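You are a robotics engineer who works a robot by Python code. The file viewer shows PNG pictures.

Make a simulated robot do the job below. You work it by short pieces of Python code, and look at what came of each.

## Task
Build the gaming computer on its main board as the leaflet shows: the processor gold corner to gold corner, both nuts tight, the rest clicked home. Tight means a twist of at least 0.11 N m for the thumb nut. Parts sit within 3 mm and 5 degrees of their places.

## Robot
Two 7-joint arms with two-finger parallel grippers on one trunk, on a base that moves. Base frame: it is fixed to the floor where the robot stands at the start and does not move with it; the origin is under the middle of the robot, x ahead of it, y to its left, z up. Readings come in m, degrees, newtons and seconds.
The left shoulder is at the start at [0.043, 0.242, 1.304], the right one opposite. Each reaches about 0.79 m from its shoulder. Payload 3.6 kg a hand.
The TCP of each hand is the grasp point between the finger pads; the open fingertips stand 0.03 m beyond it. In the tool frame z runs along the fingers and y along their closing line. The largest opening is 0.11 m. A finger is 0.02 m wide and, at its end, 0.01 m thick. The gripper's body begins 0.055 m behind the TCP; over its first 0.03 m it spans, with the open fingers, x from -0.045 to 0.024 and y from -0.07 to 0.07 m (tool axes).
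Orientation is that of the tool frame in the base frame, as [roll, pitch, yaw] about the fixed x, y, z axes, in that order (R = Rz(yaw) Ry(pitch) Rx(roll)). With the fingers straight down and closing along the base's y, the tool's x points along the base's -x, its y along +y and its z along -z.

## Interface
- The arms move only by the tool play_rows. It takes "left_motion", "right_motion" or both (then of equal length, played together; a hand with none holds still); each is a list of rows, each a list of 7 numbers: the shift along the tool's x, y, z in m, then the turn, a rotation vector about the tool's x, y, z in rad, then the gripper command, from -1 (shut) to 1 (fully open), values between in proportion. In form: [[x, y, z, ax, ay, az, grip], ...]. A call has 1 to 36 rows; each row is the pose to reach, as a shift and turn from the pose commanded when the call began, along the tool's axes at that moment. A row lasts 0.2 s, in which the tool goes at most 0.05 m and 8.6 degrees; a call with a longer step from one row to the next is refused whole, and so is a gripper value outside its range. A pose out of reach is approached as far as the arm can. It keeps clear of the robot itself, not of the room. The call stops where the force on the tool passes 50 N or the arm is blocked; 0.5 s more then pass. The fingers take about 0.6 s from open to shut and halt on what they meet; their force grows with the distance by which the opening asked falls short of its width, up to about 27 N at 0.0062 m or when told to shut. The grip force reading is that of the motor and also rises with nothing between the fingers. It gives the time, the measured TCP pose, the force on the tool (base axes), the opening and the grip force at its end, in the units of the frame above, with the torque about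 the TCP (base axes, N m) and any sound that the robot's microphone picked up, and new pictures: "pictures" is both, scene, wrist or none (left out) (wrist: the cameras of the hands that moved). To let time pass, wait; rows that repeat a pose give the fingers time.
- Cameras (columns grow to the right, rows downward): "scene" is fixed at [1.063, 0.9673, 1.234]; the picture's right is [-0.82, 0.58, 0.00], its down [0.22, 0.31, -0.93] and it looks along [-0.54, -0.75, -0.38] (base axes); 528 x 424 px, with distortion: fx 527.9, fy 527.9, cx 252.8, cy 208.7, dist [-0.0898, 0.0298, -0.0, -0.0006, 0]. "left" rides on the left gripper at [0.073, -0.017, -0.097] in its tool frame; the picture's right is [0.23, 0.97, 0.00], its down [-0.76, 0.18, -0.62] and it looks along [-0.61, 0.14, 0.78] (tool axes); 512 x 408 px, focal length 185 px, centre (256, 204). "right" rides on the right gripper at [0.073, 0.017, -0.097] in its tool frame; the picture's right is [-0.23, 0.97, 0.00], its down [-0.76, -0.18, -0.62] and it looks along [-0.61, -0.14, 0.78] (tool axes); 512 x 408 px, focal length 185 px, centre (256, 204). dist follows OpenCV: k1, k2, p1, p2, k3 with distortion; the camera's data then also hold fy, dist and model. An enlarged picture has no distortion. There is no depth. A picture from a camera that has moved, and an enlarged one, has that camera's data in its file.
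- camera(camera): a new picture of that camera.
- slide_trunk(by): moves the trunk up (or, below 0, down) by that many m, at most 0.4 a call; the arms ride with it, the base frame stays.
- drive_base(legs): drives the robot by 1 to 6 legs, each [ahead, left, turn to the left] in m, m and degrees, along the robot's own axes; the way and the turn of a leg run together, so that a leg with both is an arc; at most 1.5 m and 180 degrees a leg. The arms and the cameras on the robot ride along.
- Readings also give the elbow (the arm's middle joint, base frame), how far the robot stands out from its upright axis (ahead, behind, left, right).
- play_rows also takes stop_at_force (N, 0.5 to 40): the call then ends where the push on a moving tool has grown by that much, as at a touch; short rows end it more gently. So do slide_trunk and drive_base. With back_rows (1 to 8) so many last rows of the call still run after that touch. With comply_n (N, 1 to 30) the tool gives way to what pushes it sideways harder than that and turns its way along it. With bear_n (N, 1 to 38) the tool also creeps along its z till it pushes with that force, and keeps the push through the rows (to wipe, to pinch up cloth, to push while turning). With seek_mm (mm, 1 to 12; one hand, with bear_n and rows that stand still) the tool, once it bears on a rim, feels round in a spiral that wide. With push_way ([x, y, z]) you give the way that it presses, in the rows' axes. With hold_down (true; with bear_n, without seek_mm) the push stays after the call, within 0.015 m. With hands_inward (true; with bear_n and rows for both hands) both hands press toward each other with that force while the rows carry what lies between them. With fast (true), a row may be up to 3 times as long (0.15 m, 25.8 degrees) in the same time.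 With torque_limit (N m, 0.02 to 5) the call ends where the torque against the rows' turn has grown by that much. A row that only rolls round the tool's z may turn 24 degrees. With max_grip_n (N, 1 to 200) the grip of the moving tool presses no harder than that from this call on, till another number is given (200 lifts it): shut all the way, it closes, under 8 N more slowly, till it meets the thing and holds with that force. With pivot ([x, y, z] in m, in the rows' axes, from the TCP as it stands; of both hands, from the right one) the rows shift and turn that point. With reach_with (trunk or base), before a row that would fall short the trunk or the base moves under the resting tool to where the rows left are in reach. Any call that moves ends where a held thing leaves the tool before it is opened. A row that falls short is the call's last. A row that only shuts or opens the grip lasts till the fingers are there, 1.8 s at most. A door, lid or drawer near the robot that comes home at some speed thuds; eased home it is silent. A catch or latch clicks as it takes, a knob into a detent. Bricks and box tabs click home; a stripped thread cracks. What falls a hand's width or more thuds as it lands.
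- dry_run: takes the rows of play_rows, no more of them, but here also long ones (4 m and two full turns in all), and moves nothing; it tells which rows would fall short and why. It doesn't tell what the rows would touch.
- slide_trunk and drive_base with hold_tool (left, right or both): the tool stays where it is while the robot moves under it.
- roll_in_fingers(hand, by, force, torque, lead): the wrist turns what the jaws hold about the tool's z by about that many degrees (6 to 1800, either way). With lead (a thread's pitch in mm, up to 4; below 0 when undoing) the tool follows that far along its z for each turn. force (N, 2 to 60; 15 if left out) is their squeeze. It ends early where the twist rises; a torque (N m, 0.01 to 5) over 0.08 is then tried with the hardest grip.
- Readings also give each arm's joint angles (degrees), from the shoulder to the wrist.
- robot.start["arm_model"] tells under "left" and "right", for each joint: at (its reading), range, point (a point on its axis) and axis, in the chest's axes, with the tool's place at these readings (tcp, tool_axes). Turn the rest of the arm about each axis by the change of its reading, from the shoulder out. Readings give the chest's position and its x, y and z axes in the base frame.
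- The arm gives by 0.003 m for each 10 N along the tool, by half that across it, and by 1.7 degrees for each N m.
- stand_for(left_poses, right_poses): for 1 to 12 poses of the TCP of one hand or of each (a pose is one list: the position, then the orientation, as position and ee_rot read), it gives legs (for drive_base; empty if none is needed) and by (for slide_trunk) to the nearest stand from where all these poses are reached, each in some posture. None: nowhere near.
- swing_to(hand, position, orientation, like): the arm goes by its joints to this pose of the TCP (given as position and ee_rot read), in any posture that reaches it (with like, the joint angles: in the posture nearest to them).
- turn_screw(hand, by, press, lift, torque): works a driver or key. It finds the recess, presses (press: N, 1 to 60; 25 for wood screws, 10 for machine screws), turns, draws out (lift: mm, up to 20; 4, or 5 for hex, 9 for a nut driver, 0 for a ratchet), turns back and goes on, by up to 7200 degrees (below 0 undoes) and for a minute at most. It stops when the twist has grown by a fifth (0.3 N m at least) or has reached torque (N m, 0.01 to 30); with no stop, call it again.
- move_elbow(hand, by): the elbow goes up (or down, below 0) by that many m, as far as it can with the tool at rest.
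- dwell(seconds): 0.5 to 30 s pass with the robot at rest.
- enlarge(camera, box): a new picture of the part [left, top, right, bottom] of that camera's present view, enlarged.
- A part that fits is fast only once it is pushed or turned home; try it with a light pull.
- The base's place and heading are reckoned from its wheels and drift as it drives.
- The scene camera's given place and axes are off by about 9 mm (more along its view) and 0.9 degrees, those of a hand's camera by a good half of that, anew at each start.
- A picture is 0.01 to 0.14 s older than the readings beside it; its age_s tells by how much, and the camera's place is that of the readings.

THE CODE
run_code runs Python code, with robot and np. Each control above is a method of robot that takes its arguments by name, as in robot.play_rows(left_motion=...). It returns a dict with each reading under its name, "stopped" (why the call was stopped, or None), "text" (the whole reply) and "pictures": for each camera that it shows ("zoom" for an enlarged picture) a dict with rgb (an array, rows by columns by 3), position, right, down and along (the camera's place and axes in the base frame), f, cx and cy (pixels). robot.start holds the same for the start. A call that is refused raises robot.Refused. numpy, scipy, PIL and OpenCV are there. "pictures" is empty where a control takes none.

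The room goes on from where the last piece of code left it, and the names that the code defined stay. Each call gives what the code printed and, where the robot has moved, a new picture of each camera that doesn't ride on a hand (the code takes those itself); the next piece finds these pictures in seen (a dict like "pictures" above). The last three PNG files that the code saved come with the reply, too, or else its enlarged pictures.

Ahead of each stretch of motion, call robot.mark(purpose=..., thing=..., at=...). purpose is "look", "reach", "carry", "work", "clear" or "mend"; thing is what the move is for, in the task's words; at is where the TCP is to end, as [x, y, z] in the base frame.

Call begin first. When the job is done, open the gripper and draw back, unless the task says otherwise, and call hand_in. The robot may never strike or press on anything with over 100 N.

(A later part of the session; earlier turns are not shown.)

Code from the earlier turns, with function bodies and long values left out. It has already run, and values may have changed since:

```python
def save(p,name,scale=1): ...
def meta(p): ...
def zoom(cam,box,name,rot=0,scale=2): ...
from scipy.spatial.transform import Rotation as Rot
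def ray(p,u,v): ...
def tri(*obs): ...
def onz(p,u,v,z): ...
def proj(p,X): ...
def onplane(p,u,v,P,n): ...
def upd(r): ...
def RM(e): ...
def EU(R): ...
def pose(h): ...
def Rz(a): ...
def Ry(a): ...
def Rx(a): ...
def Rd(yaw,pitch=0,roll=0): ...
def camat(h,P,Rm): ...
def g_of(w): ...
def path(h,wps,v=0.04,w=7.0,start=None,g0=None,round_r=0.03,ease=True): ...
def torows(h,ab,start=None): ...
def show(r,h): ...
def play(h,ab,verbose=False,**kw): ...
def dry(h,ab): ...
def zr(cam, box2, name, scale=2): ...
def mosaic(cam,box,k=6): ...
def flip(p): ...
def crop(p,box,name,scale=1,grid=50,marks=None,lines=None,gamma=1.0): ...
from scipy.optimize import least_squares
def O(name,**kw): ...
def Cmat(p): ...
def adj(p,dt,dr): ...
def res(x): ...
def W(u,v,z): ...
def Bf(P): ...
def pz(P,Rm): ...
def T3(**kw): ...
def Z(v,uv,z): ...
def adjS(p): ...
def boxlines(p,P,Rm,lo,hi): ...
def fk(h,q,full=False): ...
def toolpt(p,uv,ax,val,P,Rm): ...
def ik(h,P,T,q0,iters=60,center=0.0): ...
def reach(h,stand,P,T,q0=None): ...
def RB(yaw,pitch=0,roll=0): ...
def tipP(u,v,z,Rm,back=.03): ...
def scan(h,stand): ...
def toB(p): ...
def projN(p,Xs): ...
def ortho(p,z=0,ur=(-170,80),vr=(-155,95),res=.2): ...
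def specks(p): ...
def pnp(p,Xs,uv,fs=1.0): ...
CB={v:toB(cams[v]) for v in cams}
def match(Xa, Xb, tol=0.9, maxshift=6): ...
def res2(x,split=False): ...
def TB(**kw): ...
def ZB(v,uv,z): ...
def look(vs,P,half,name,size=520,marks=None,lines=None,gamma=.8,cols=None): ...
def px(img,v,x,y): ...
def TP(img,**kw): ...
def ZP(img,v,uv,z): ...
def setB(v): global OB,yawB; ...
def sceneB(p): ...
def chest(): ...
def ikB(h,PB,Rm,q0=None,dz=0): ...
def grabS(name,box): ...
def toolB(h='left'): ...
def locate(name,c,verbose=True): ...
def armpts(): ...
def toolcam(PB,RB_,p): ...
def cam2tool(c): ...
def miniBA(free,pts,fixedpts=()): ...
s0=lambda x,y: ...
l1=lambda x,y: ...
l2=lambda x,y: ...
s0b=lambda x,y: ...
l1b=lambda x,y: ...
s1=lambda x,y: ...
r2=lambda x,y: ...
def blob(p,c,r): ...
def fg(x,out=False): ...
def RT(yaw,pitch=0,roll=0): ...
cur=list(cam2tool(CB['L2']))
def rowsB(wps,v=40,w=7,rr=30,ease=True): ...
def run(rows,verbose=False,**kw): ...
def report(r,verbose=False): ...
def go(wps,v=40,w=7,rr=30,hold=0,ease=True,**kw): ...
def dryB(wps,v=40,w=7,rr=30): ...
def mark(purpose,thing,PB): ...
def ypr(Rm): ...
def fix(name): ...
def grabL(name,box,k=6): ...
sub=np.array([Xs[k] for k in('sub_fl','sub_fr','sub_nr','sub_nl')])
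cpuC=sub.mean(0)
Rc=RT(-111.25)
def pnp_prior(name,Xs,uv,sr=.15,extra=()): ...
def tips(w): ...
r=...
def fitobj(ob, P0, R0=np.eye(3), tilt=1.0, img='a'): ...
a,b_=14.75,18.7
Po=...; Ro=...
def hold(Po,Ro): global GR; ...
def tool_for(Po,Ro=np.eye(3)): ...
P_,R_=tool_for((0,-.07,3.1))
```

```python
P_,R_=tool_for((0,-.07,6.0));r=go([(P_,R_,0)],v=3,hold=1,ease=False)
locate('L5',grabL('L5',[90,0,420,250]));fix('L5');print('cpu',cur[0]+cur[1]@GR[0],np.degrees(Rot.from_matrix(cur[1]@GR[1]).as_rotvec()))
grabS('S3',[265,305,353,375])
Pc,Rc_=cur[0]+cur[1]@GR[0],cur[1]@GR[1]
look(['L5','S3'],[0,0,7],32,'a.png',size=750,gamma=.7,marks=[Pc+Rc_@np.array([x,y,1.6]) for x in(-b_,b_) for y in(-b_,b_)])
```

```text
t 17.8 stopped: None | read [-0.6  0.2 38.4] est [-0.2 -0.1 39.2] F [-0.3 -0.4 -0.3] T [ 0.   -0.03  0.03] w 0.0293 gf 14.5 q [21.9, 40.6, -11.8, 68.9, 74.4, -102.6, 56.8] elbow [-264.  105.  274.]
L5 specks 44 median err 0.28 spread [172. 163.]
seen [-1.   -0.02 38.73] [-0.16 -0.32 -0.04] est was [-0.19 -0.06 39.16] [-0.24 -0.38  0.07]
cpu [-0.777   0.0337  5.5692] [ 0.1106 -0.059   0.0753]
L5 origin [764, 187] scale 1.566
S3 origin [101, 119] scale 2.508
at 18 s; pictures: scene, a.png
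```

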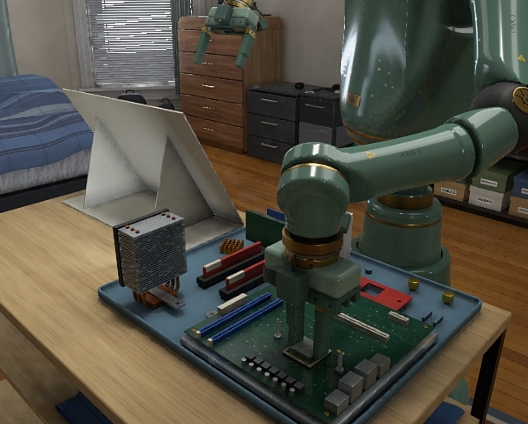

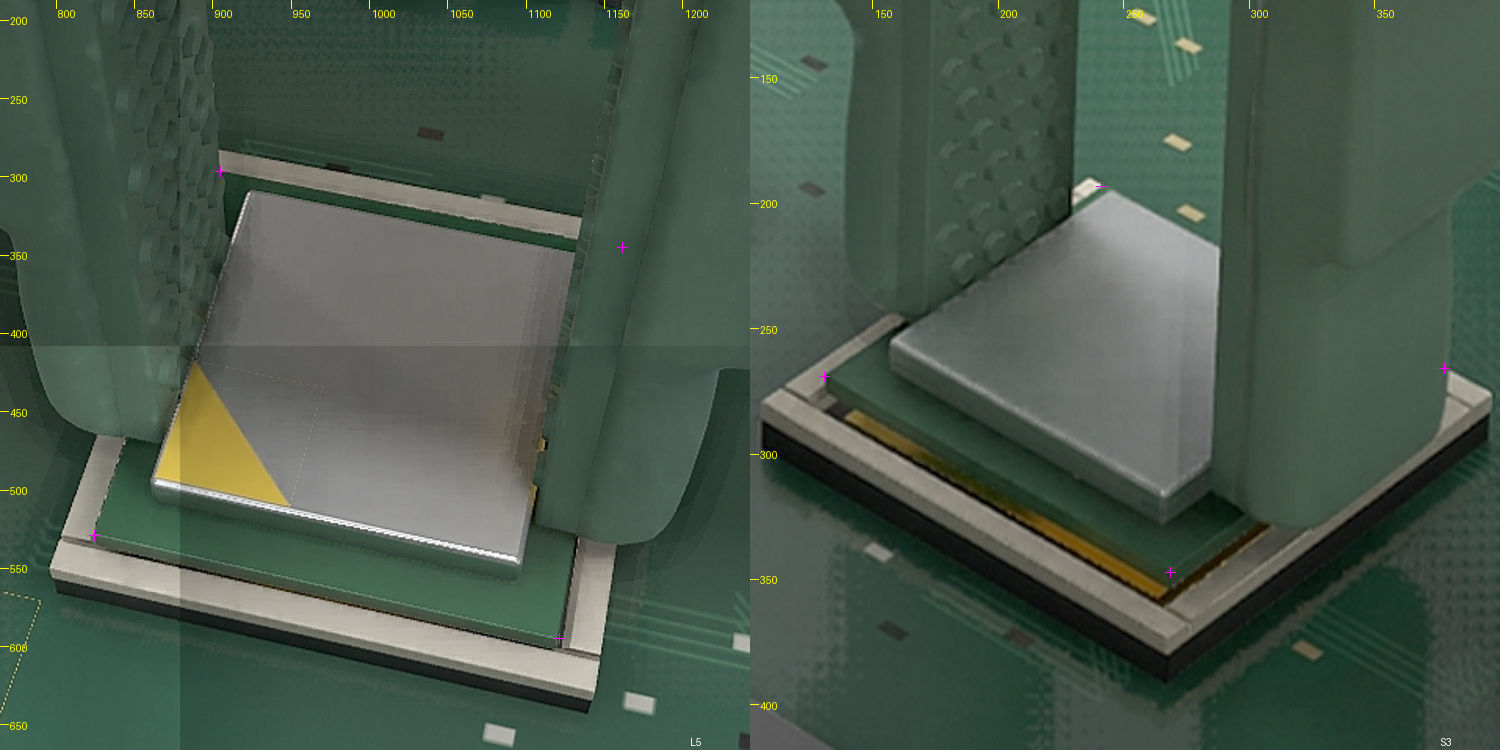

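```python
def lin(dB,n,g=-1,dR=None):
    # n rows along a shift given in board axes (mm)
    d=cur[1].T@np.array(dB,float)/1000
    return [list(d*(i+1)/n)+[0,0,0,g] for i in range(n)]
def seq(ds,g=-1): return [list(map(float,cur[1].T@np.array(d,float)/1000))+[0,0,0,g] for d in ds]
rows=seq([(.7,-.08,0),(.7,-.08,-.3)]+[(.7,-.08,-z) for z in(1,1.7,2.4,3.0,3.4)])
r=run(rows,stop_at_force=3)
locate('L6',grabL('L6',[90,0,420,250]));fix('L6');print('cpu',cur[0]+cur[1]@GR[0],np.degrees(Rot.from_matrix(cur[1]@GR[1]).as_rotvec()))
grabS('S3',[265,305,353,375])
look(['L6','S3'],[0,0,7],32,'a.png',size=750,gamma=.7,marks=[np.array([x,y-.07,8.3]) for x in(-a,a) for y in(-a,a)])
```

```text
t 19.4 stopped: None | read [ 0.4  0.1 36.3] est [-0.3 -0.1 35.3] F [-0.4  0.6  0.8] T [-0.    0.04 -0.02] w 0.0293 gf 13.6 q [22.2, 40.4, -11.9, 68.1, 74.0, -102.1, 56.2] elbow [-265.  103.  275.]
L6 specks 43 median err 0.28 spread [155. 163.]
seen [ 0.03 -0.36 36.44] [-0.14 -0.3  -0.01] est was [-0.3  -0.1  35.33] [-0.16 -0.32 -0.04]
cpu [ 0.2648 -0.3204  3.2761] [ 0.0788 -0.0788  0.097 ]
L6 origin [756, 180] scale 1.540
S3 origin [101, 119] scale 2.508
at 19 s; pictures: scene, a.png
```

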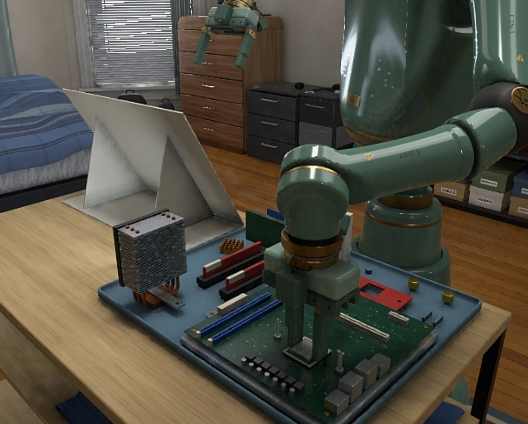

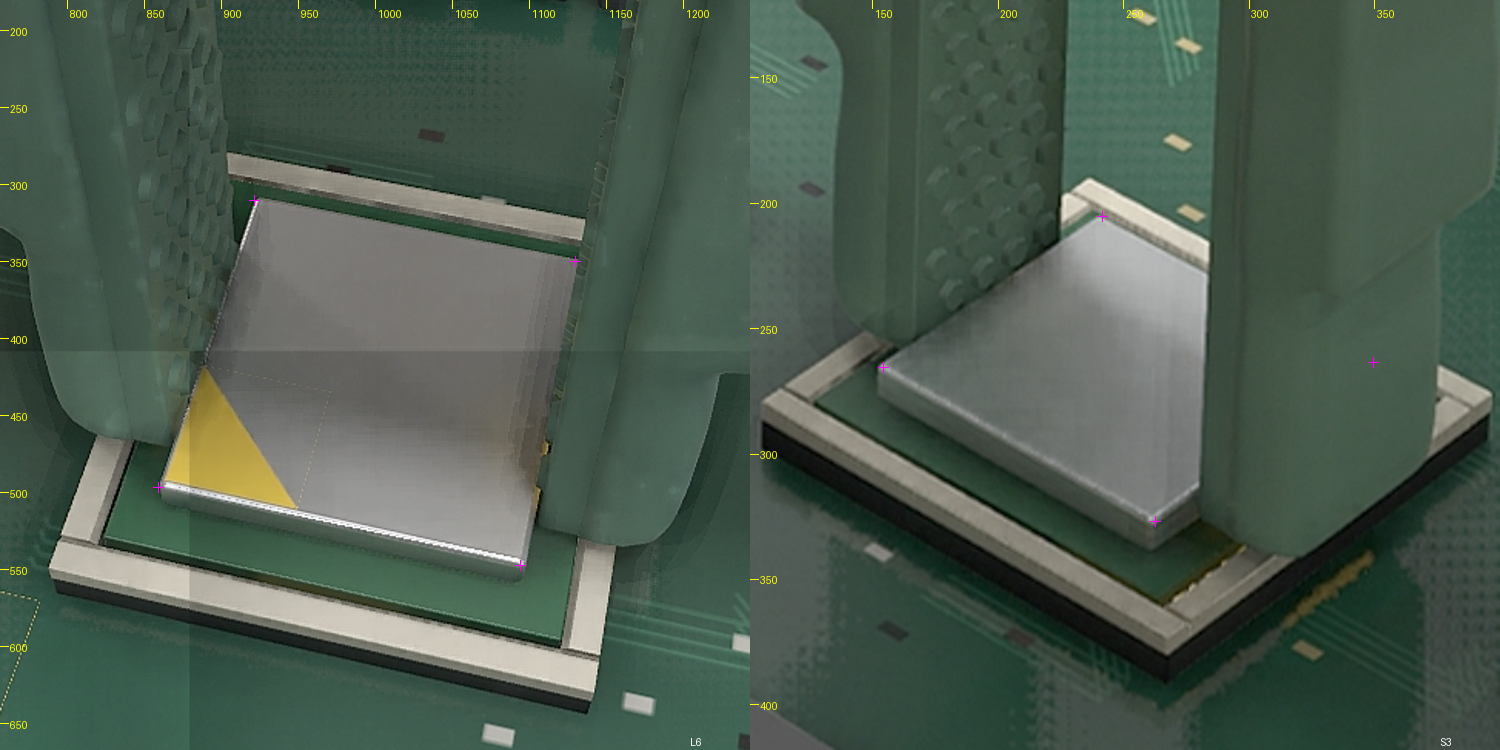

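```python
mark('work','processor',(0,0,35.5))
r=run(seq([(0,0,-z) for z in(.7,1.4,2.0,2.4,2.4)]),stop_at_force=6)
locate('L7',grabL('L7',[90,0,420,250]));fix('L7');print('cpu',cur[0]+cur[1]@GR[0])
look(['S0','L1','L0'],[-212,-38,-14],75,'a.png',size=600,gamma=.7)
```

```text
(pose taken from the reading)
t 21.0 stopped: stopped in row 5 (left hand): the force on the tool changed by as much as was asked; the commanded pose now lies on the row's line, as far along as the tool got | read [ 0.7  0.  38.9] est [ 0.7  0.  38.9] F [-0.3  0.2 -0.9] T [ 0.01  0.01 -0.03] w 0.0293 gf 14.9 q [22.3, 40.5, -11.9, 68.3, 74.3, -102.5, 56.4] elbow [-264.  101.  271.]
stopped in row 5 (left hand): the force on the tool changed by as much as was asked; the commanded pose now lies on the row's line, as far along as the tool got
L7 specks 42 median err 0.24 spread [155. 159.]
seen [ 0.58  0.02 38.55] [-0.17 -0.33  0.02] est was [ 0.66  0.   38.89] [-0.34 -0.4   0.1 ]
cpu [0.8039 0.0395 5.3869]
S0 origin [1415, 292] scale 1.070
L1 origin [372, 973] scale 1.064
L0 origin [266, 331] scale 1.630
at 21 s; pictures: scene, a.png
```

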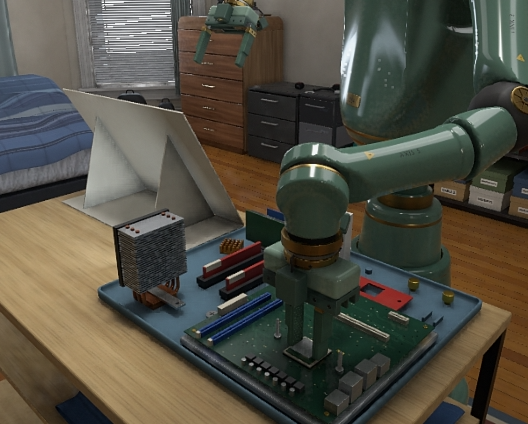

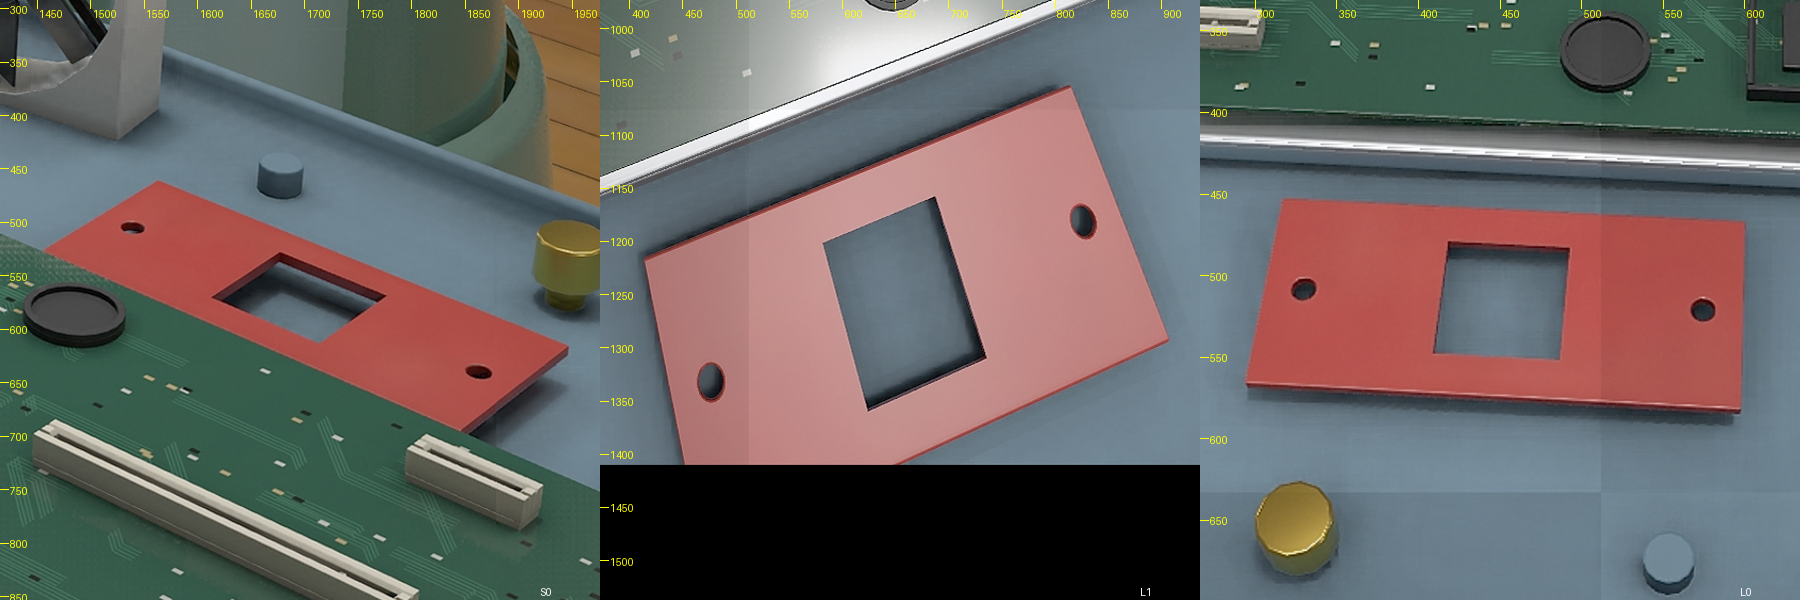

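```python
grabS('S3',[265,305,353,375])
look(['L7','S3'],[0,0,7],32,'a.png',size=750,gamma=.7,marks=[np.array([x,y-.07,8.3]) for x in(-a,a) for y in(-a,a)])
```

```text
L7 origin [760, 195] scale 1.553
S3 origin [101, 119] scale 2.508
at 21 s; pictures: a.png
```

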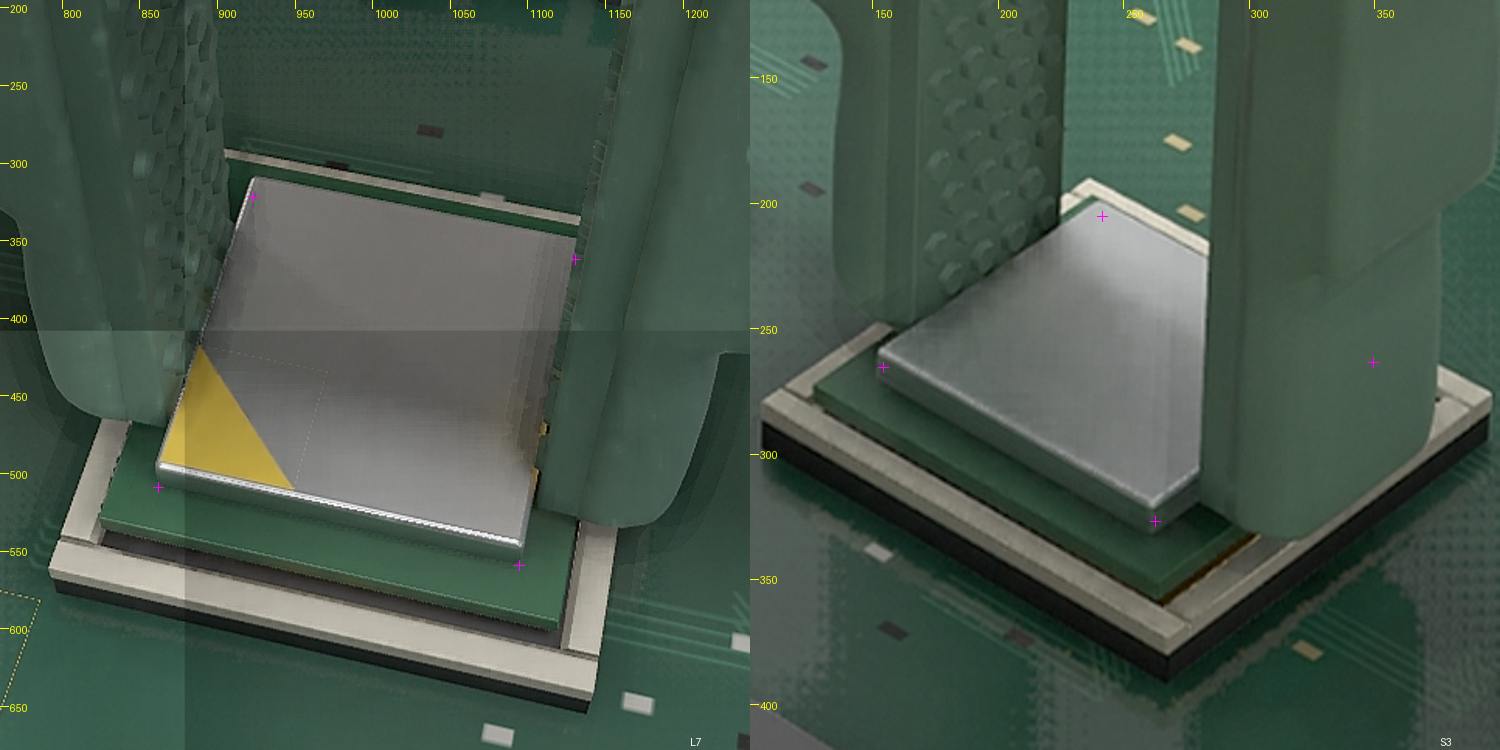

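```python
mark('carry','processor',(0,0,36))
r=run(seq([(-.55,-.1,-.3),(-.55,-.1,-1.5),(-.55,-.1,-2.7),(-.55,-.1,-2.9)]))
locate('L7',grabL('L7',[90,0,420,250]));fix('L7');print('cpu',cur[0]+cur[1]@GR[0])
look(['S0','L0','L1'],[-175,92,-12],22,'a.png',size=600,gamma=.7)
look(['R2','L0','L1'],[-175,-152,-12],22,'b.png',size=600,gamma=.7)
Pt,Rt=cam2tool(CB['L2'])
def tpt(v,uv,ax,val): 
    o,d=ray(CB[v],*uv);o=Rt.T@(o-Pt);d=Rt.T@d;return (o+d*(val-o[ax])/d[ax]).round(2)
for uv in[(904,830),(902,660),(933,620),(932,400),(948,250)]: print(tpt('S1',s1(*uv),0,9 if uv[1]>650 else 10))
```

```text
t 21.9 stopped: None | read [ 0.8 -0.3 37.4] est [ 0.  -0.1 35.6] F [0.6 1.6 4.6] T [-0.01 -0.11  0.02] w 0.0293 gf 14.7 q [22.1, 40.5, -11.9, 68.3, 73.9, -101.9, 56.3] elbow [-264.  104.  275.]
L7 specks 42 median err 0.25 spread [155. 163.]
seen [ 0.72 -0.59 38.04] [-0.11  0.04  0.02] est was [ 0.03 -0.08 35.65] [-0.17 -0.33  0.02]
cpu [ 1.161  -0.563   4.8819]
S0 origin [1998, 732] scale 3.175
L0 origin [106, 369] scale 5.882
L1 origin [58, 1185] scale 3.593
R2 origin [451, 535] scale 5.263
L0 origin [675, 396] scale 5.825
L1 origin [884, 871] scale 4.138
[  9.   -33.68  25.53]
[  9.   -33.76   4.14]
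[ 10.   -37.29  -0.62]
[ 10.   -37.54 -27.63]
[ 10.   -39.74 -45.41]
at 22 s; pictures: scene, a.png, b.png
```

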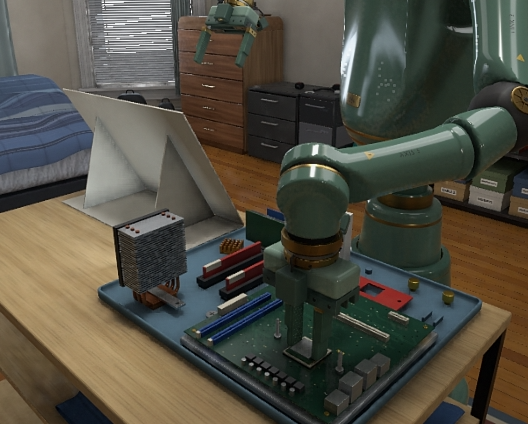

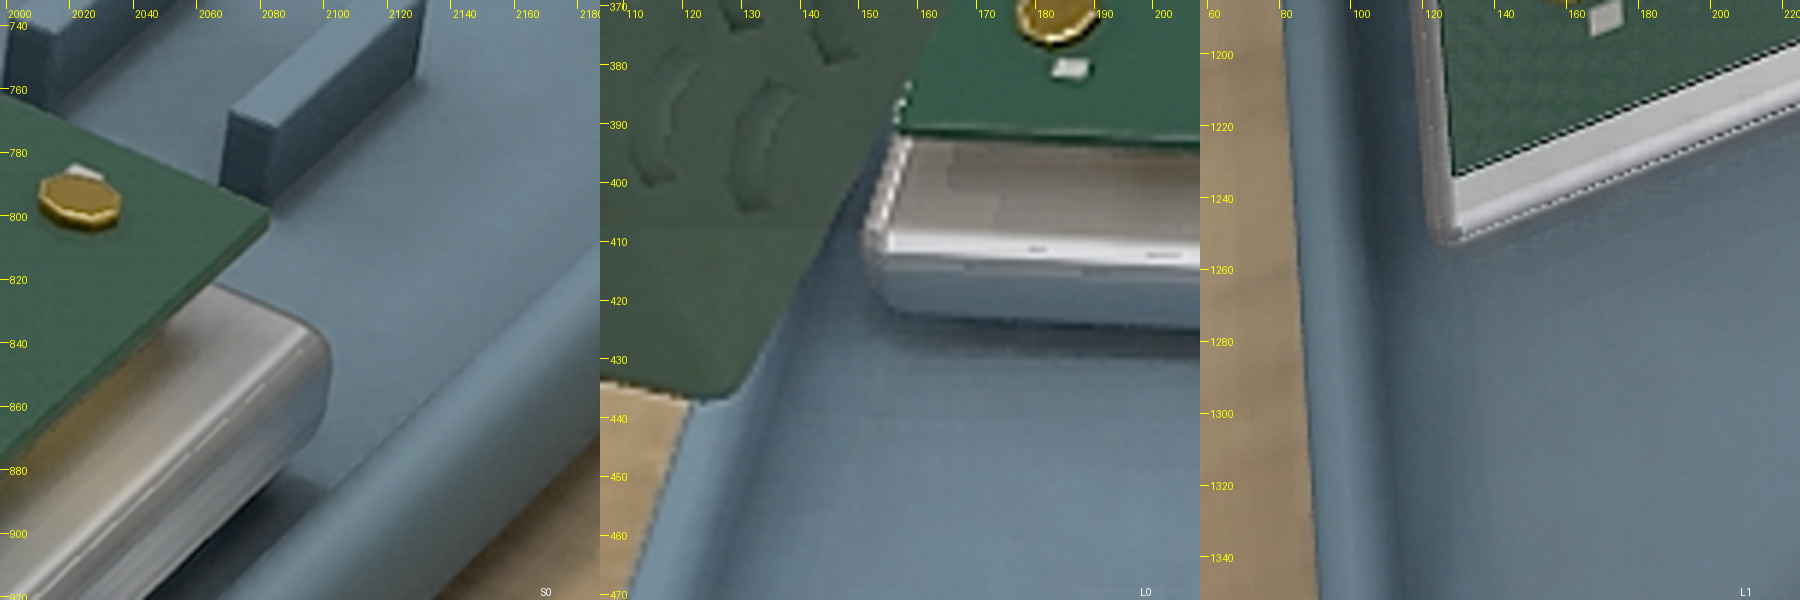

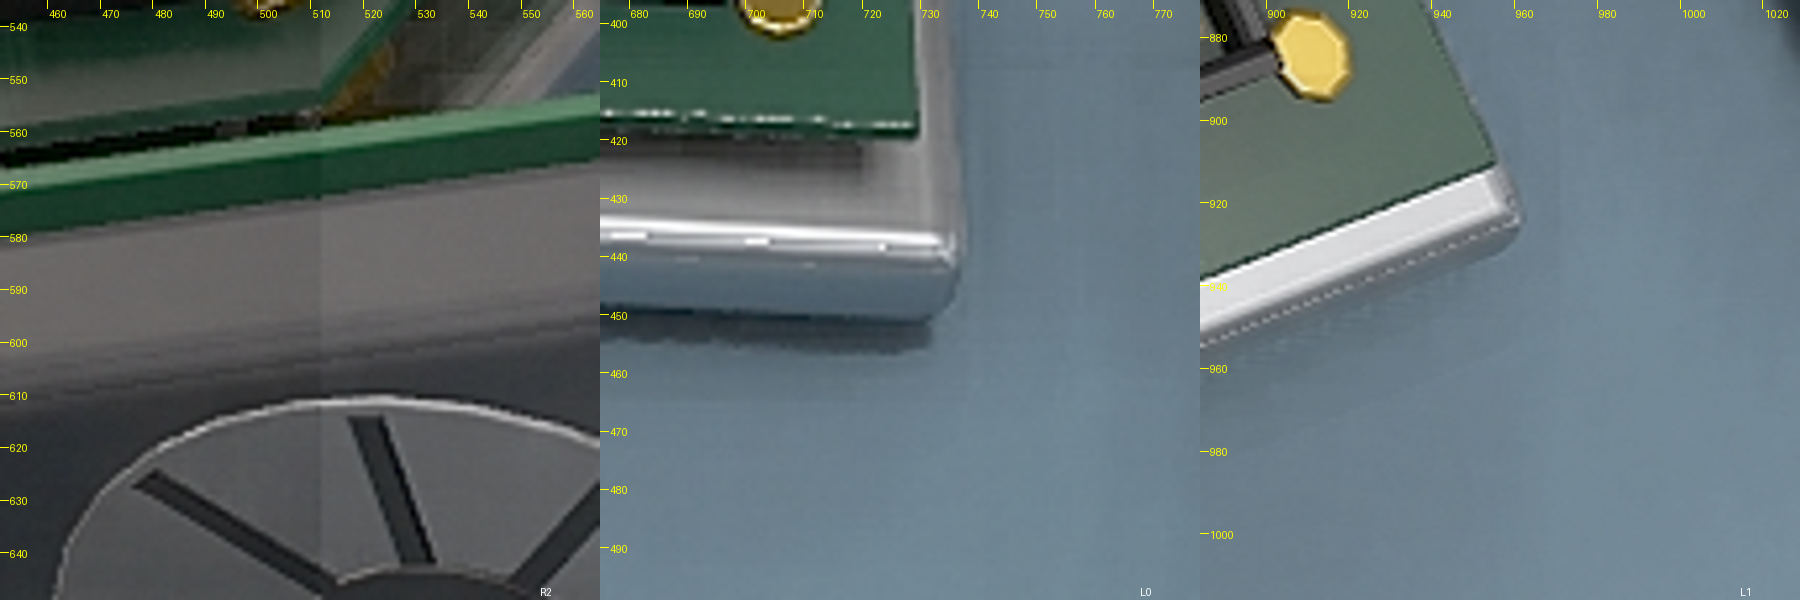

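```python
mark('mend','processor',(0,0,36))
r=run(seq([(-.3,.1,.7),(-.8,.3,.9),(-1.2,.4,.9),(-1.4,.45,.7),(-1.4,.45,.5)]))
locate('L7',grabL('L7',[90,0,420,250]));fix('L7');print('cpu',cur[0]+cur[1]@GR[0])
grabS('S3',[265,305,353,375])
look(['L7','S3'],[0,0,7],32,'a.png',size=750,gamma=.7,marks=[np.array([x,y-.07,8.3]) for x in(-a,a) for y in(-a,a)])
```

```text
t 23.2 stopped: None | read [ 0.6  1.6 37.4] est [-0.7 -0.1 38.5] F [3.9 1.2 1.4] T [-0.01 -0.07  0.05] w 0.0293 gf 15.0 q [21.8, 40.5, -11.9, 68.6, 73.9, -102.0, 56.5] elbow [-270.  102.  271.]
L7 specks 43 median err 0.28 spread [155. 163.]
seen [-0.54 -0.19 36.5 ] [-0.11 -0.17 -0.03] est was [-0.68 -0.14 38.54] [-0.11  0.04  0.02]
cpu [-0.2256 -0.1382  3.3351]
L7 origin [759, 178] scale 1.543
S3 origin [101, 119] scale 2.508
at 23 s; pictures: scene, a.png
```

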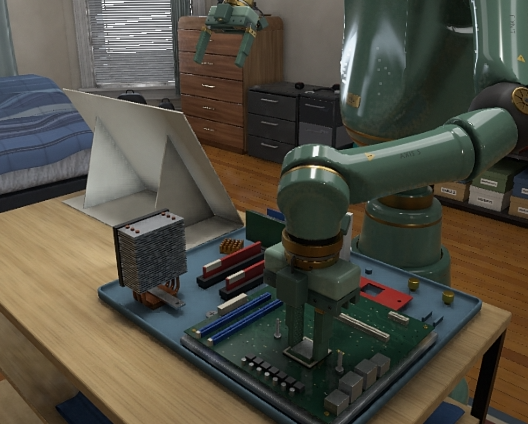

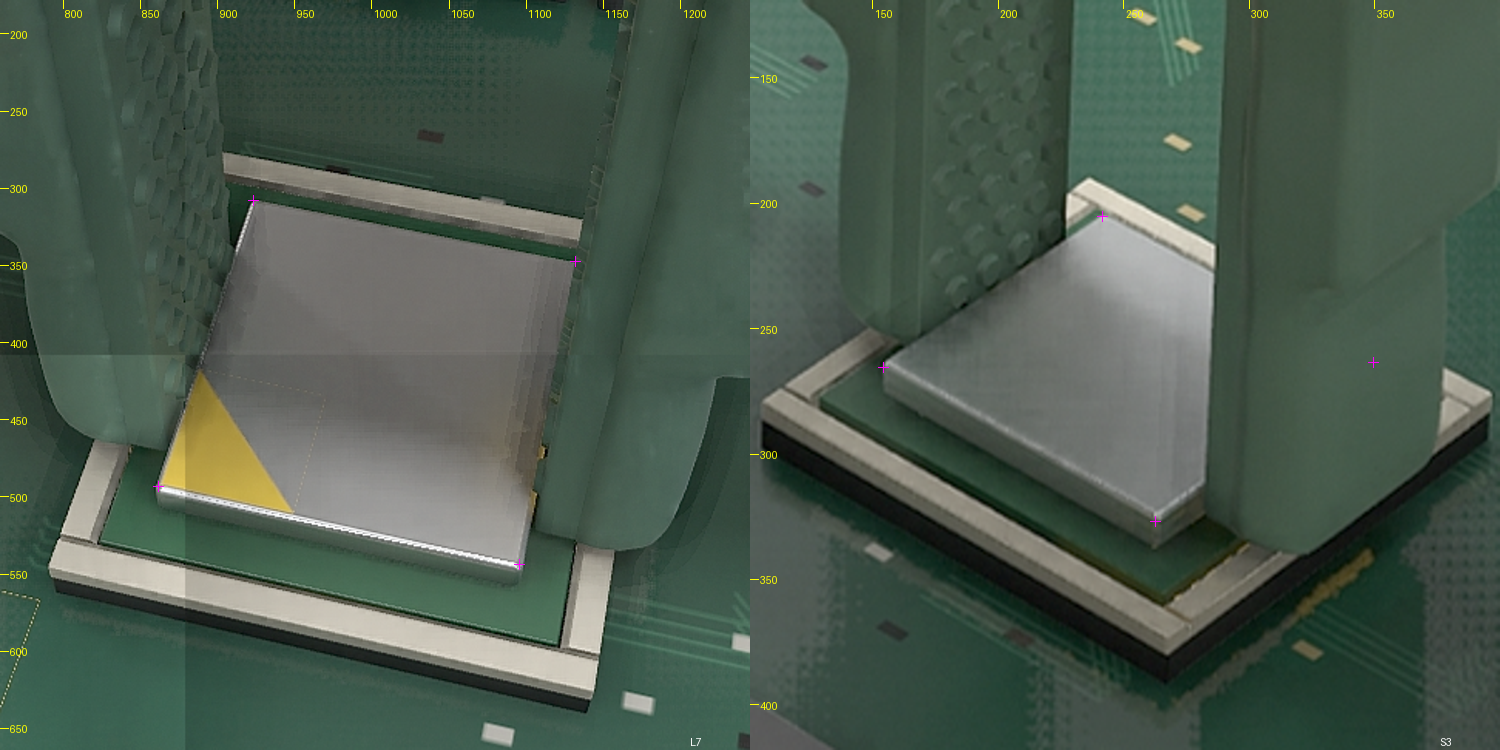

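```python
print('base edge',ZP('a','L1',(1500,222),-9) if False else '',ZB('L1',(58+300/3.593,1185+224/3.593),-9),ZB('L1',(884+200/4.138,871+271/4.138),-9),ZB('L0',(675+200/5.825,396+270/5.825),-9))
print('plate far',ZB('L1',(372+45/1.064,973+257/1.064),-13),ZB('L1',(372+470/1.064,973+86/1.064),-13),'near',ZB('L1',(372+568/1.064,973+341/1.064),-13))
mark('clear','processor',(0,0,60))
rows=[list(cur[1].T@np.array([.5,0,0])/1000)+[0,0,0,g_of(.031)],list(cur[1].T@np.array([.6,0,0])/1000)+[0,0,0,g_of(.038)],list(cur[1].T@np.array([.6,0,0])/1000)+[0,0,0,g_of(.038)]]
r=run(rows)
plC=np.array([-211.75,-38.45])
wps=[((0,0,80),RT(-3),44,25),((-120,-25,105),RT(-55),55),((plC[0],plC[1],75),RT(-90),55),((plC[0],plC[1],36),RT(-90),55,20)]
dryB(wps)
mark('reach','red plate',(plC[0],plC[1],13))
r=go(wps,v=42,w=8)
locate('L8',grabL('L8',[0,0,512,260]));fix('L8')
save(CB['L8'],'a.png',.5)
grabS('S4',[265,305,353,375]);look(['S4'],[0,0,7],32,'b.png',size=600,gamma=.7,marks=[np.array([x,y-.07,8.3]) for x in(-a,a) for y in(-a,a)])
```

```text
base edge  [-170.7    91.06   -9.  ] [-171.08 -144.65   -9.  ] [-174.11 -144.07   -9.  ]
plate far [-185.64   20.95  -13.  ] [-186.1  -98.2  -13. ] near [-237.58  -97.93  -13.  ]
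t 24.2 stopped: None | read [-1.5  0.7 35.4] est [ 0.1 -0.2 36.5] F [ 0.7 -0.4 -0.3] T [-0.01 -0.01 -0.03] w 0.0383 gf 0.0 q [21.9, 40.4, -11.9, 68.4, 73.8, -101.8, 56.4] elbow [-269.  101.  273.]
19 every row is in reach
t 28.1 stopped: None | read [-213.   -37.5   35.4] est [-211.7  -38.4   36. ] F [-0.5  0.1  0.2] T [-0.02 -0.01 -0.02] w 0.0552 gf 0.0 q [-14.1, 47.2, -13.4, 117.0, 69.0, -100.2, -0.6] elbow [-376.  197.  280.]
L8 specks 59 median err 0.15 spread [231. 175.]
seen [-213.6   -37.97   35.55] [-90.1    0.23   0.14] est was [-211.75  -38.45   36.  ] [-90.  -0.   0.]
S4 origin [101, 119] scale 2.007
at 28 s; pictures: scene, a.png, b.png
```

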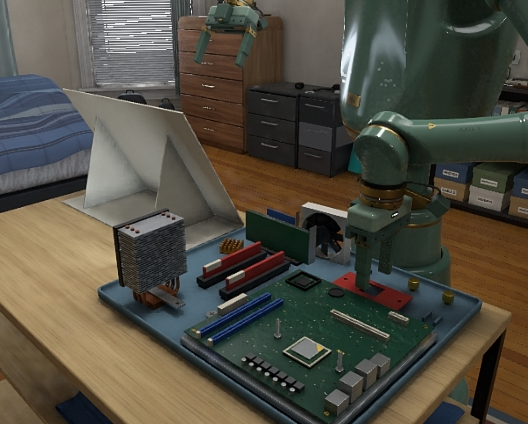

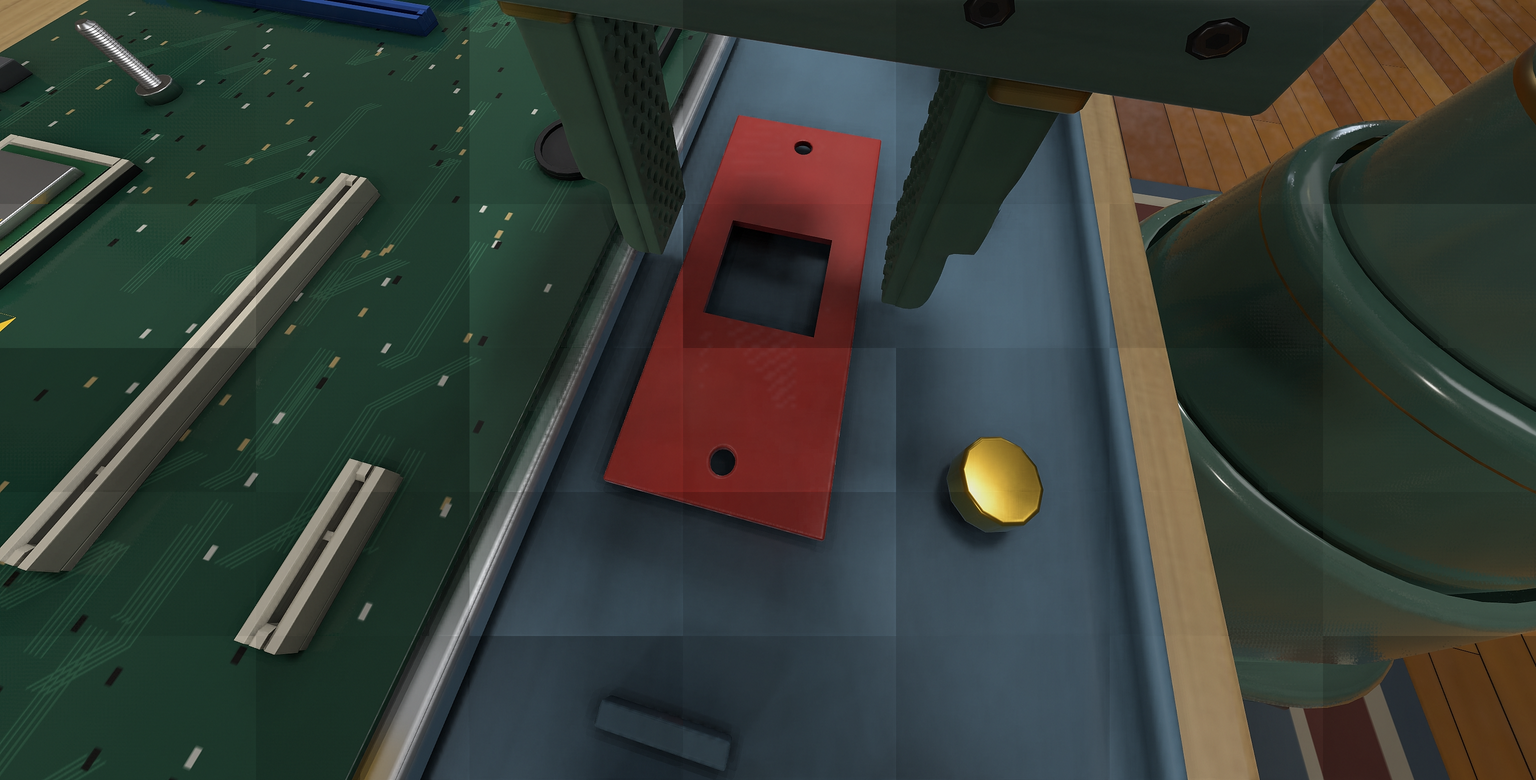

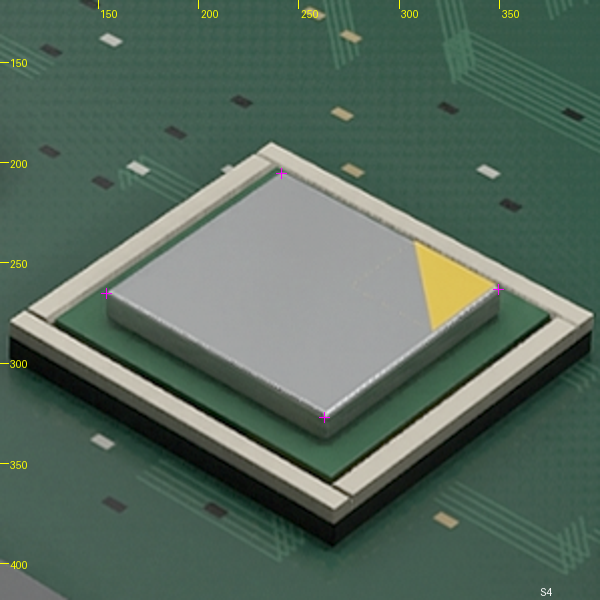

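```python
print([ZB('L8',(2*x,2*y),-12.8) for x,y in[(803,147),(722,461),(734,221),(832,241),(814,336),(706,311)]])
Rp=RT(-90)
r=go([((plC[0]-.2,plC[1],28),Rp,56),((plC[0]-.2,plC[1],12.0),Rp,56)],v=8,rr=3)
locate('L9',grabL('L9',[90,0,512,260]));fix('L9')
if abs(cur[0][2]-12.3)<1.5 and abs(cur[0][0]-plC[0])<1.2:
    r=run([[0,0,0,0,0,0,-1]]*2,max_grip_n=24)
    locate('L9',grabL('L9',[90,0,512,260]));fix('L9')
    if .048<r['left_gripper_width']<.054:
        mark('carry','red plate',(0,0,33))
        r=go([((cur[0][0],cur[0][1],62),Rp,0,22),((-120,-18,88),Rp),((0,0,88),Rp),((0,0,66),Rp,0,14)],v=40,rr=22)
        locate('L10',grabL('L10',[60,0,512,260]));fix('L10')
        grabS('S5',[250,285,375,385])
        look(['L10','S5'],[0,50,33],18,'a.png',size=650,gamma=.7)
        look(['L10','S5'],[0,-50,33],18,'b.png',size=650,gamma=.7)
        look(['L10','S5'],[0,0,33],75,'c.png',size=750,gamma=.7)
```

```text
[array([-211.82,  -88.6 ,  -12.8 ]), array([-211.78,   11.52,  -12.8 ]), array([-196.75,  -53.83,  -12.8 ]), array([-227.48,  -53.76,  -12.8 ]), array([-227.44,  -23.3 ,  -12.8 ]), array([-197.07,  -23.44,  -12.8 ])]
t 29.3 stopped: None | read [-211.6  -36.9   12.5] est [-212.   -38.5   12. ] F [ 0.1  0.5 -0.1] T [-0.01  0.03 -0.01] w 0.0552 gf 0.1 q [-12.9, 44.9, -15.4, 112.6, 65.1, -97.2, -3.6] elbow [-379.  188.  268.]
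L9 specks 43 median err 0.14 spread [155. 144.]
seen [-211.62  -38.74   12.6 ] [-90.12  -0.18  -0.12] est was [-211.95  -38.45   12.  ] [-90.  -0.   0.]
t 30.1 stopped: None | read [-211.8  -37.    12.5] est [-211.6  -38.7   12.6] F [-0.4 -0.1  1.2] T [-0.04  0.01  0.02] w 0.0506 gf 23.3 q [-12.8, 44.9, -15.4, 112.5, 65.3, -97.3, -3.6] elbow [-379.  188.  268.]
L9 specks 43 median err 0.14 spread [155. 144.]
seen [-211.77  -38.88   12.66] [-90.13  -0.17  -0.04] est was [-211.62  -38.74   12.6 ] [-90.12  -0.18  -0.12]
t 33.0 stopped: None | read [ 0.6  2.6 66. ] est [-0. -0. 66.] F [ 0.7  0.5 -0.6] T [0.   0.01 0.01] w 0.0506 gf 22.9 q [22.2, 45.4, -14.9, 73.5, 80.6, -104.7, -28.2] elbow [-262.  124.  288.]
L10 specks 33 median err 0.13 spread [210. 167.]
seen [ 1.02  1.78 66.45] [-89.66   0.22   0.1 ] est was [-0. -0. 66.] [-90.  -0.   0.]
L10 origin [1293, 717] scale 1.940
S5 origin [454, 296] scale 3.591
L10 origin [1520, 120] scale 2.928
S5 origin [86, 107] scale 3.963
L10 origin [1007, -64] scale 0.674
S5 origin [-11, -75] scale 1.045
at 33 s; pictures: scene, a.png, b.png, c.png
```

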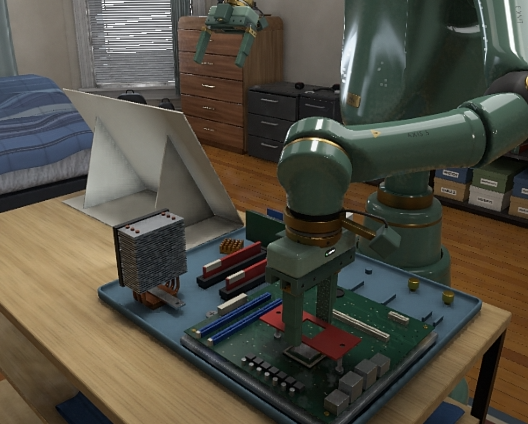

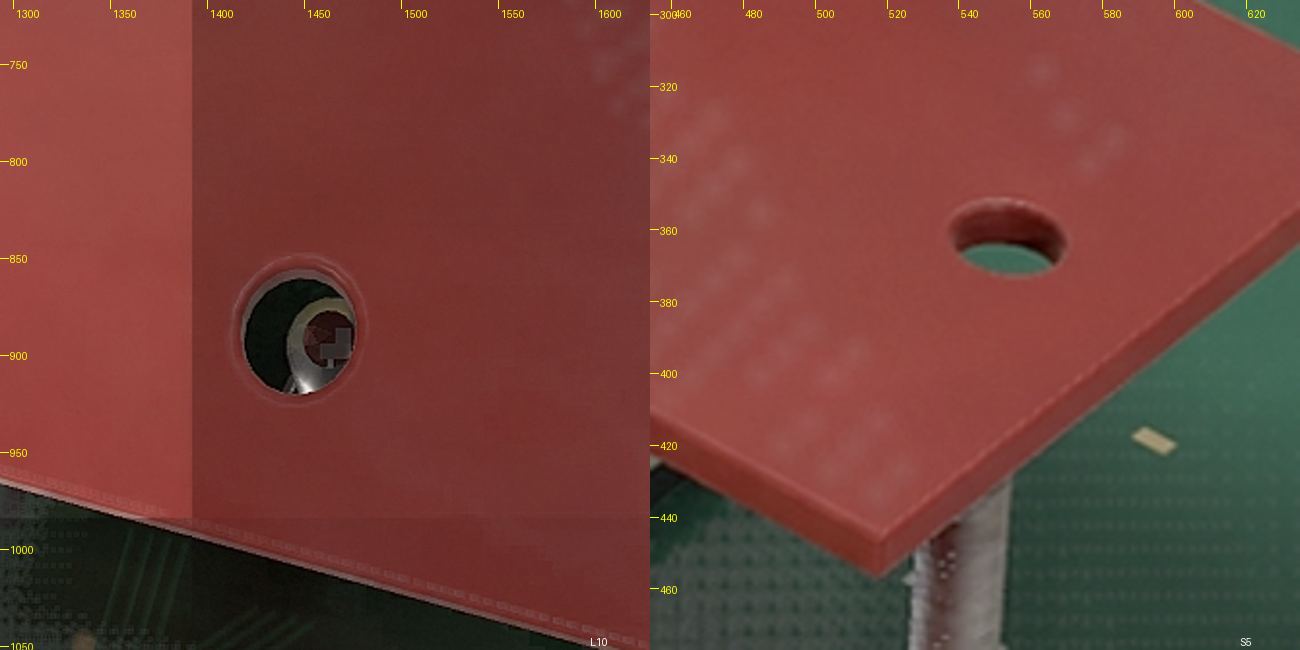

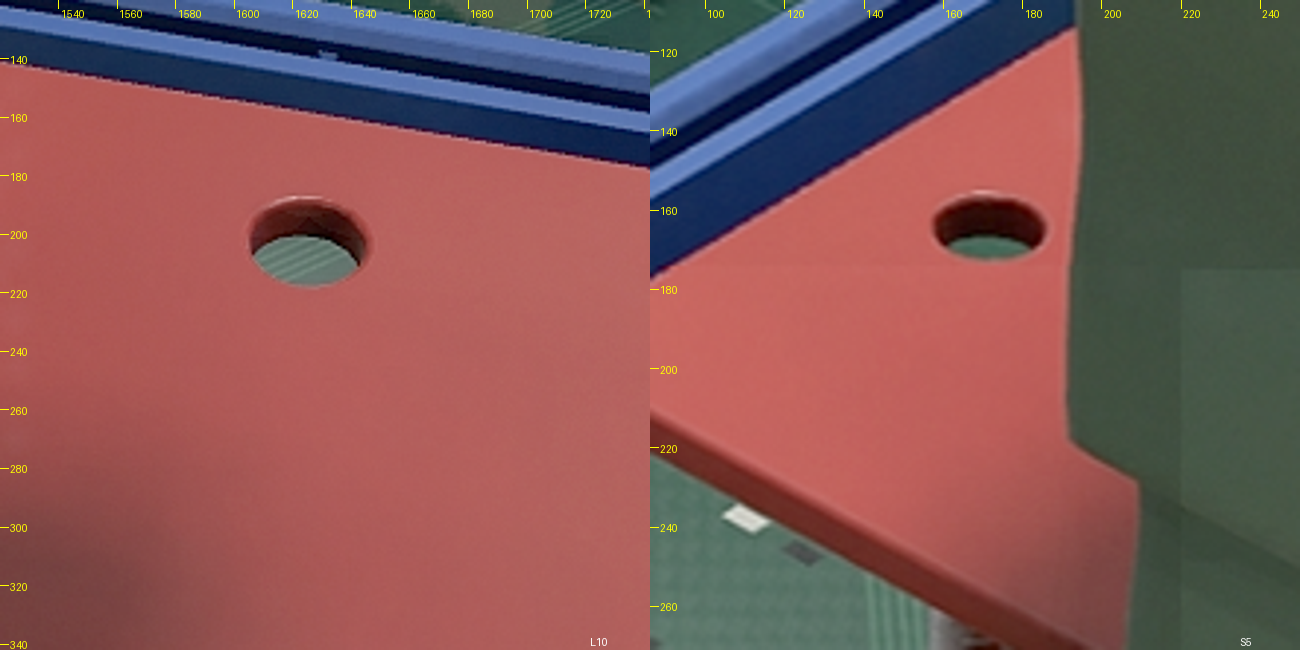

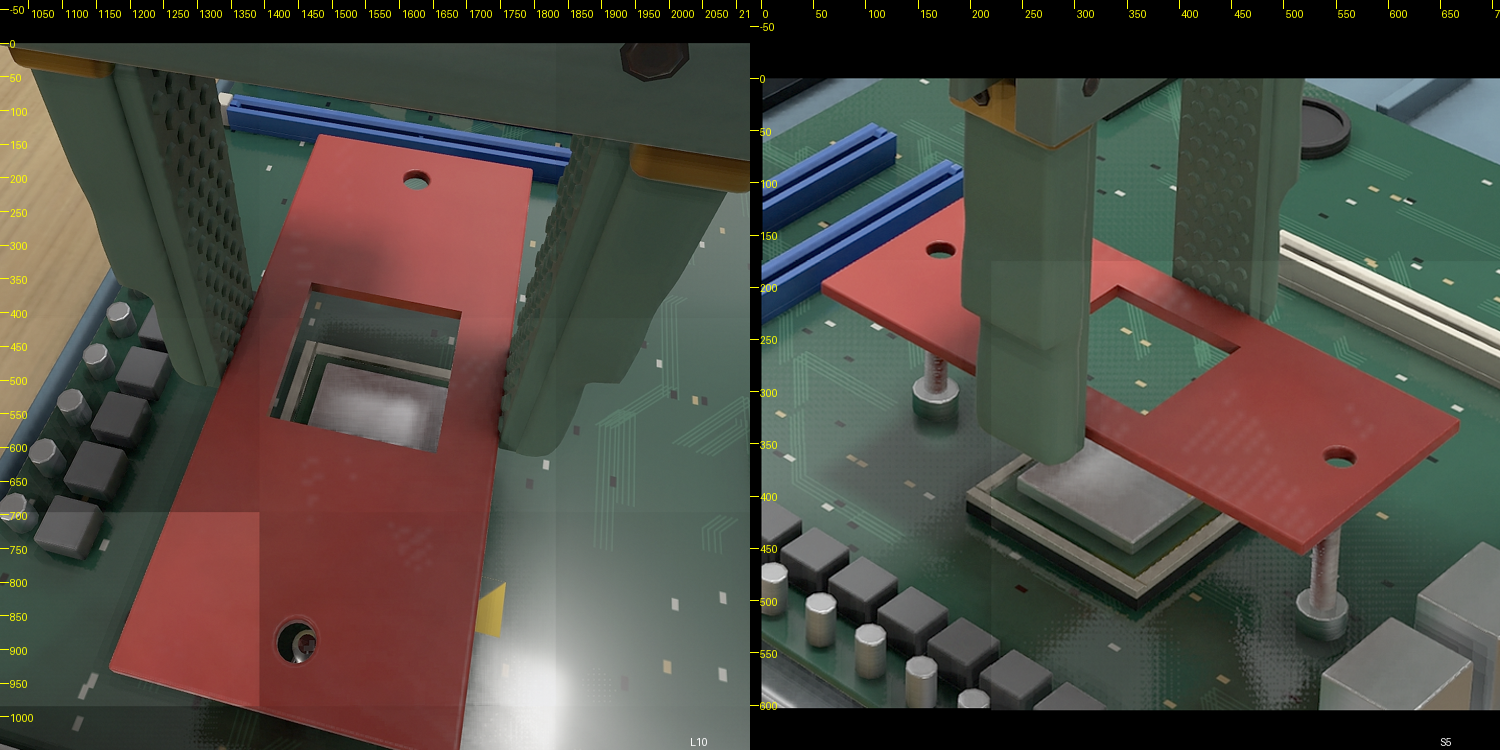

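```python
hl=TP('a',L10=(299,331),S5=(1007,237));hr=TP('b',L10=(310,242),S5=(989,226));print(hl,hr)
d=hl[0]-hr[0];Ro=Rz(np.degrees(np.arctan2(-d[0],d[1])))@Rx(np.degrees(d[2]/100));hold((hl[0]+hr[0])/2,Ro)
P_,R_=tool_for((0,-.1,33.6));print(P_,ypr(R_))
def objpose(tag=''):
    P=cur[0]+cur[1]@GR[0];Rm=cur[1]@GR[1];print(tag,'object',P.round(2),np.degrees(Rot.from_matrix(Rm).as_rotvec()).round(2));return P,Rm
def see(name,box=(60,0,512,260)):
    ok=locate(name,grabL(name,list(box)))
    if ok is not None: fix(name)
    return ok
r=go([(P_+[0,0,4],R_,0),(P_,R_,0)],v=3,rr=1,ease=False)
see('L11');Pc,Rc_=objpose()
print(Pc+Rc_@[0,50,0],Pc+Rc_@[0,-50,0])
look(['L11'],[0,50,33],12,'a.png',size=500,gamma=.7)
```

```text
(array([ 0.61, 51.91, 40.42]), array([0.1, 0.1])) (array([  1.22, -48.3 ,  41.01]), array([0.02, 0.02]))
in hand [ 0.12 -0.06 25.74]
[ 0.1093 -0.2776 59.3365] [-90.01  -0.12   0.1 ]
t 34.0 stopped: None | read [-0.  -0.5 57.8] est [ 0.1 -0.3 59.3] F [-0.1 -0.7  0. ] T [ 0.    0.02 -0.01] w 0.0506 gf 23.6 q [22.8, 44.5, -15.8, 72.3, 79.0, -103.9, -29.0] elbow [-263.  115.  286.]
L11 specks 33 median err 0.16 spread [210. 158.]
seen [ 0.7  -1.15 58.5 ] [-90.17  -0.47   0.16] est was [ 0.11 -0.28 59.34] [-90.01  -0.12   0.1 ]
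 object [ 0.56 -0.81 32.76] [ 0.35  0.06 -0.16]
[ 0.6991 49.1883 33.0695] [  0.426  -50.8094  32.4518]
L11 origin [1332, 776] scale 2.101
at 34 s; pictures: scene, a.png
```

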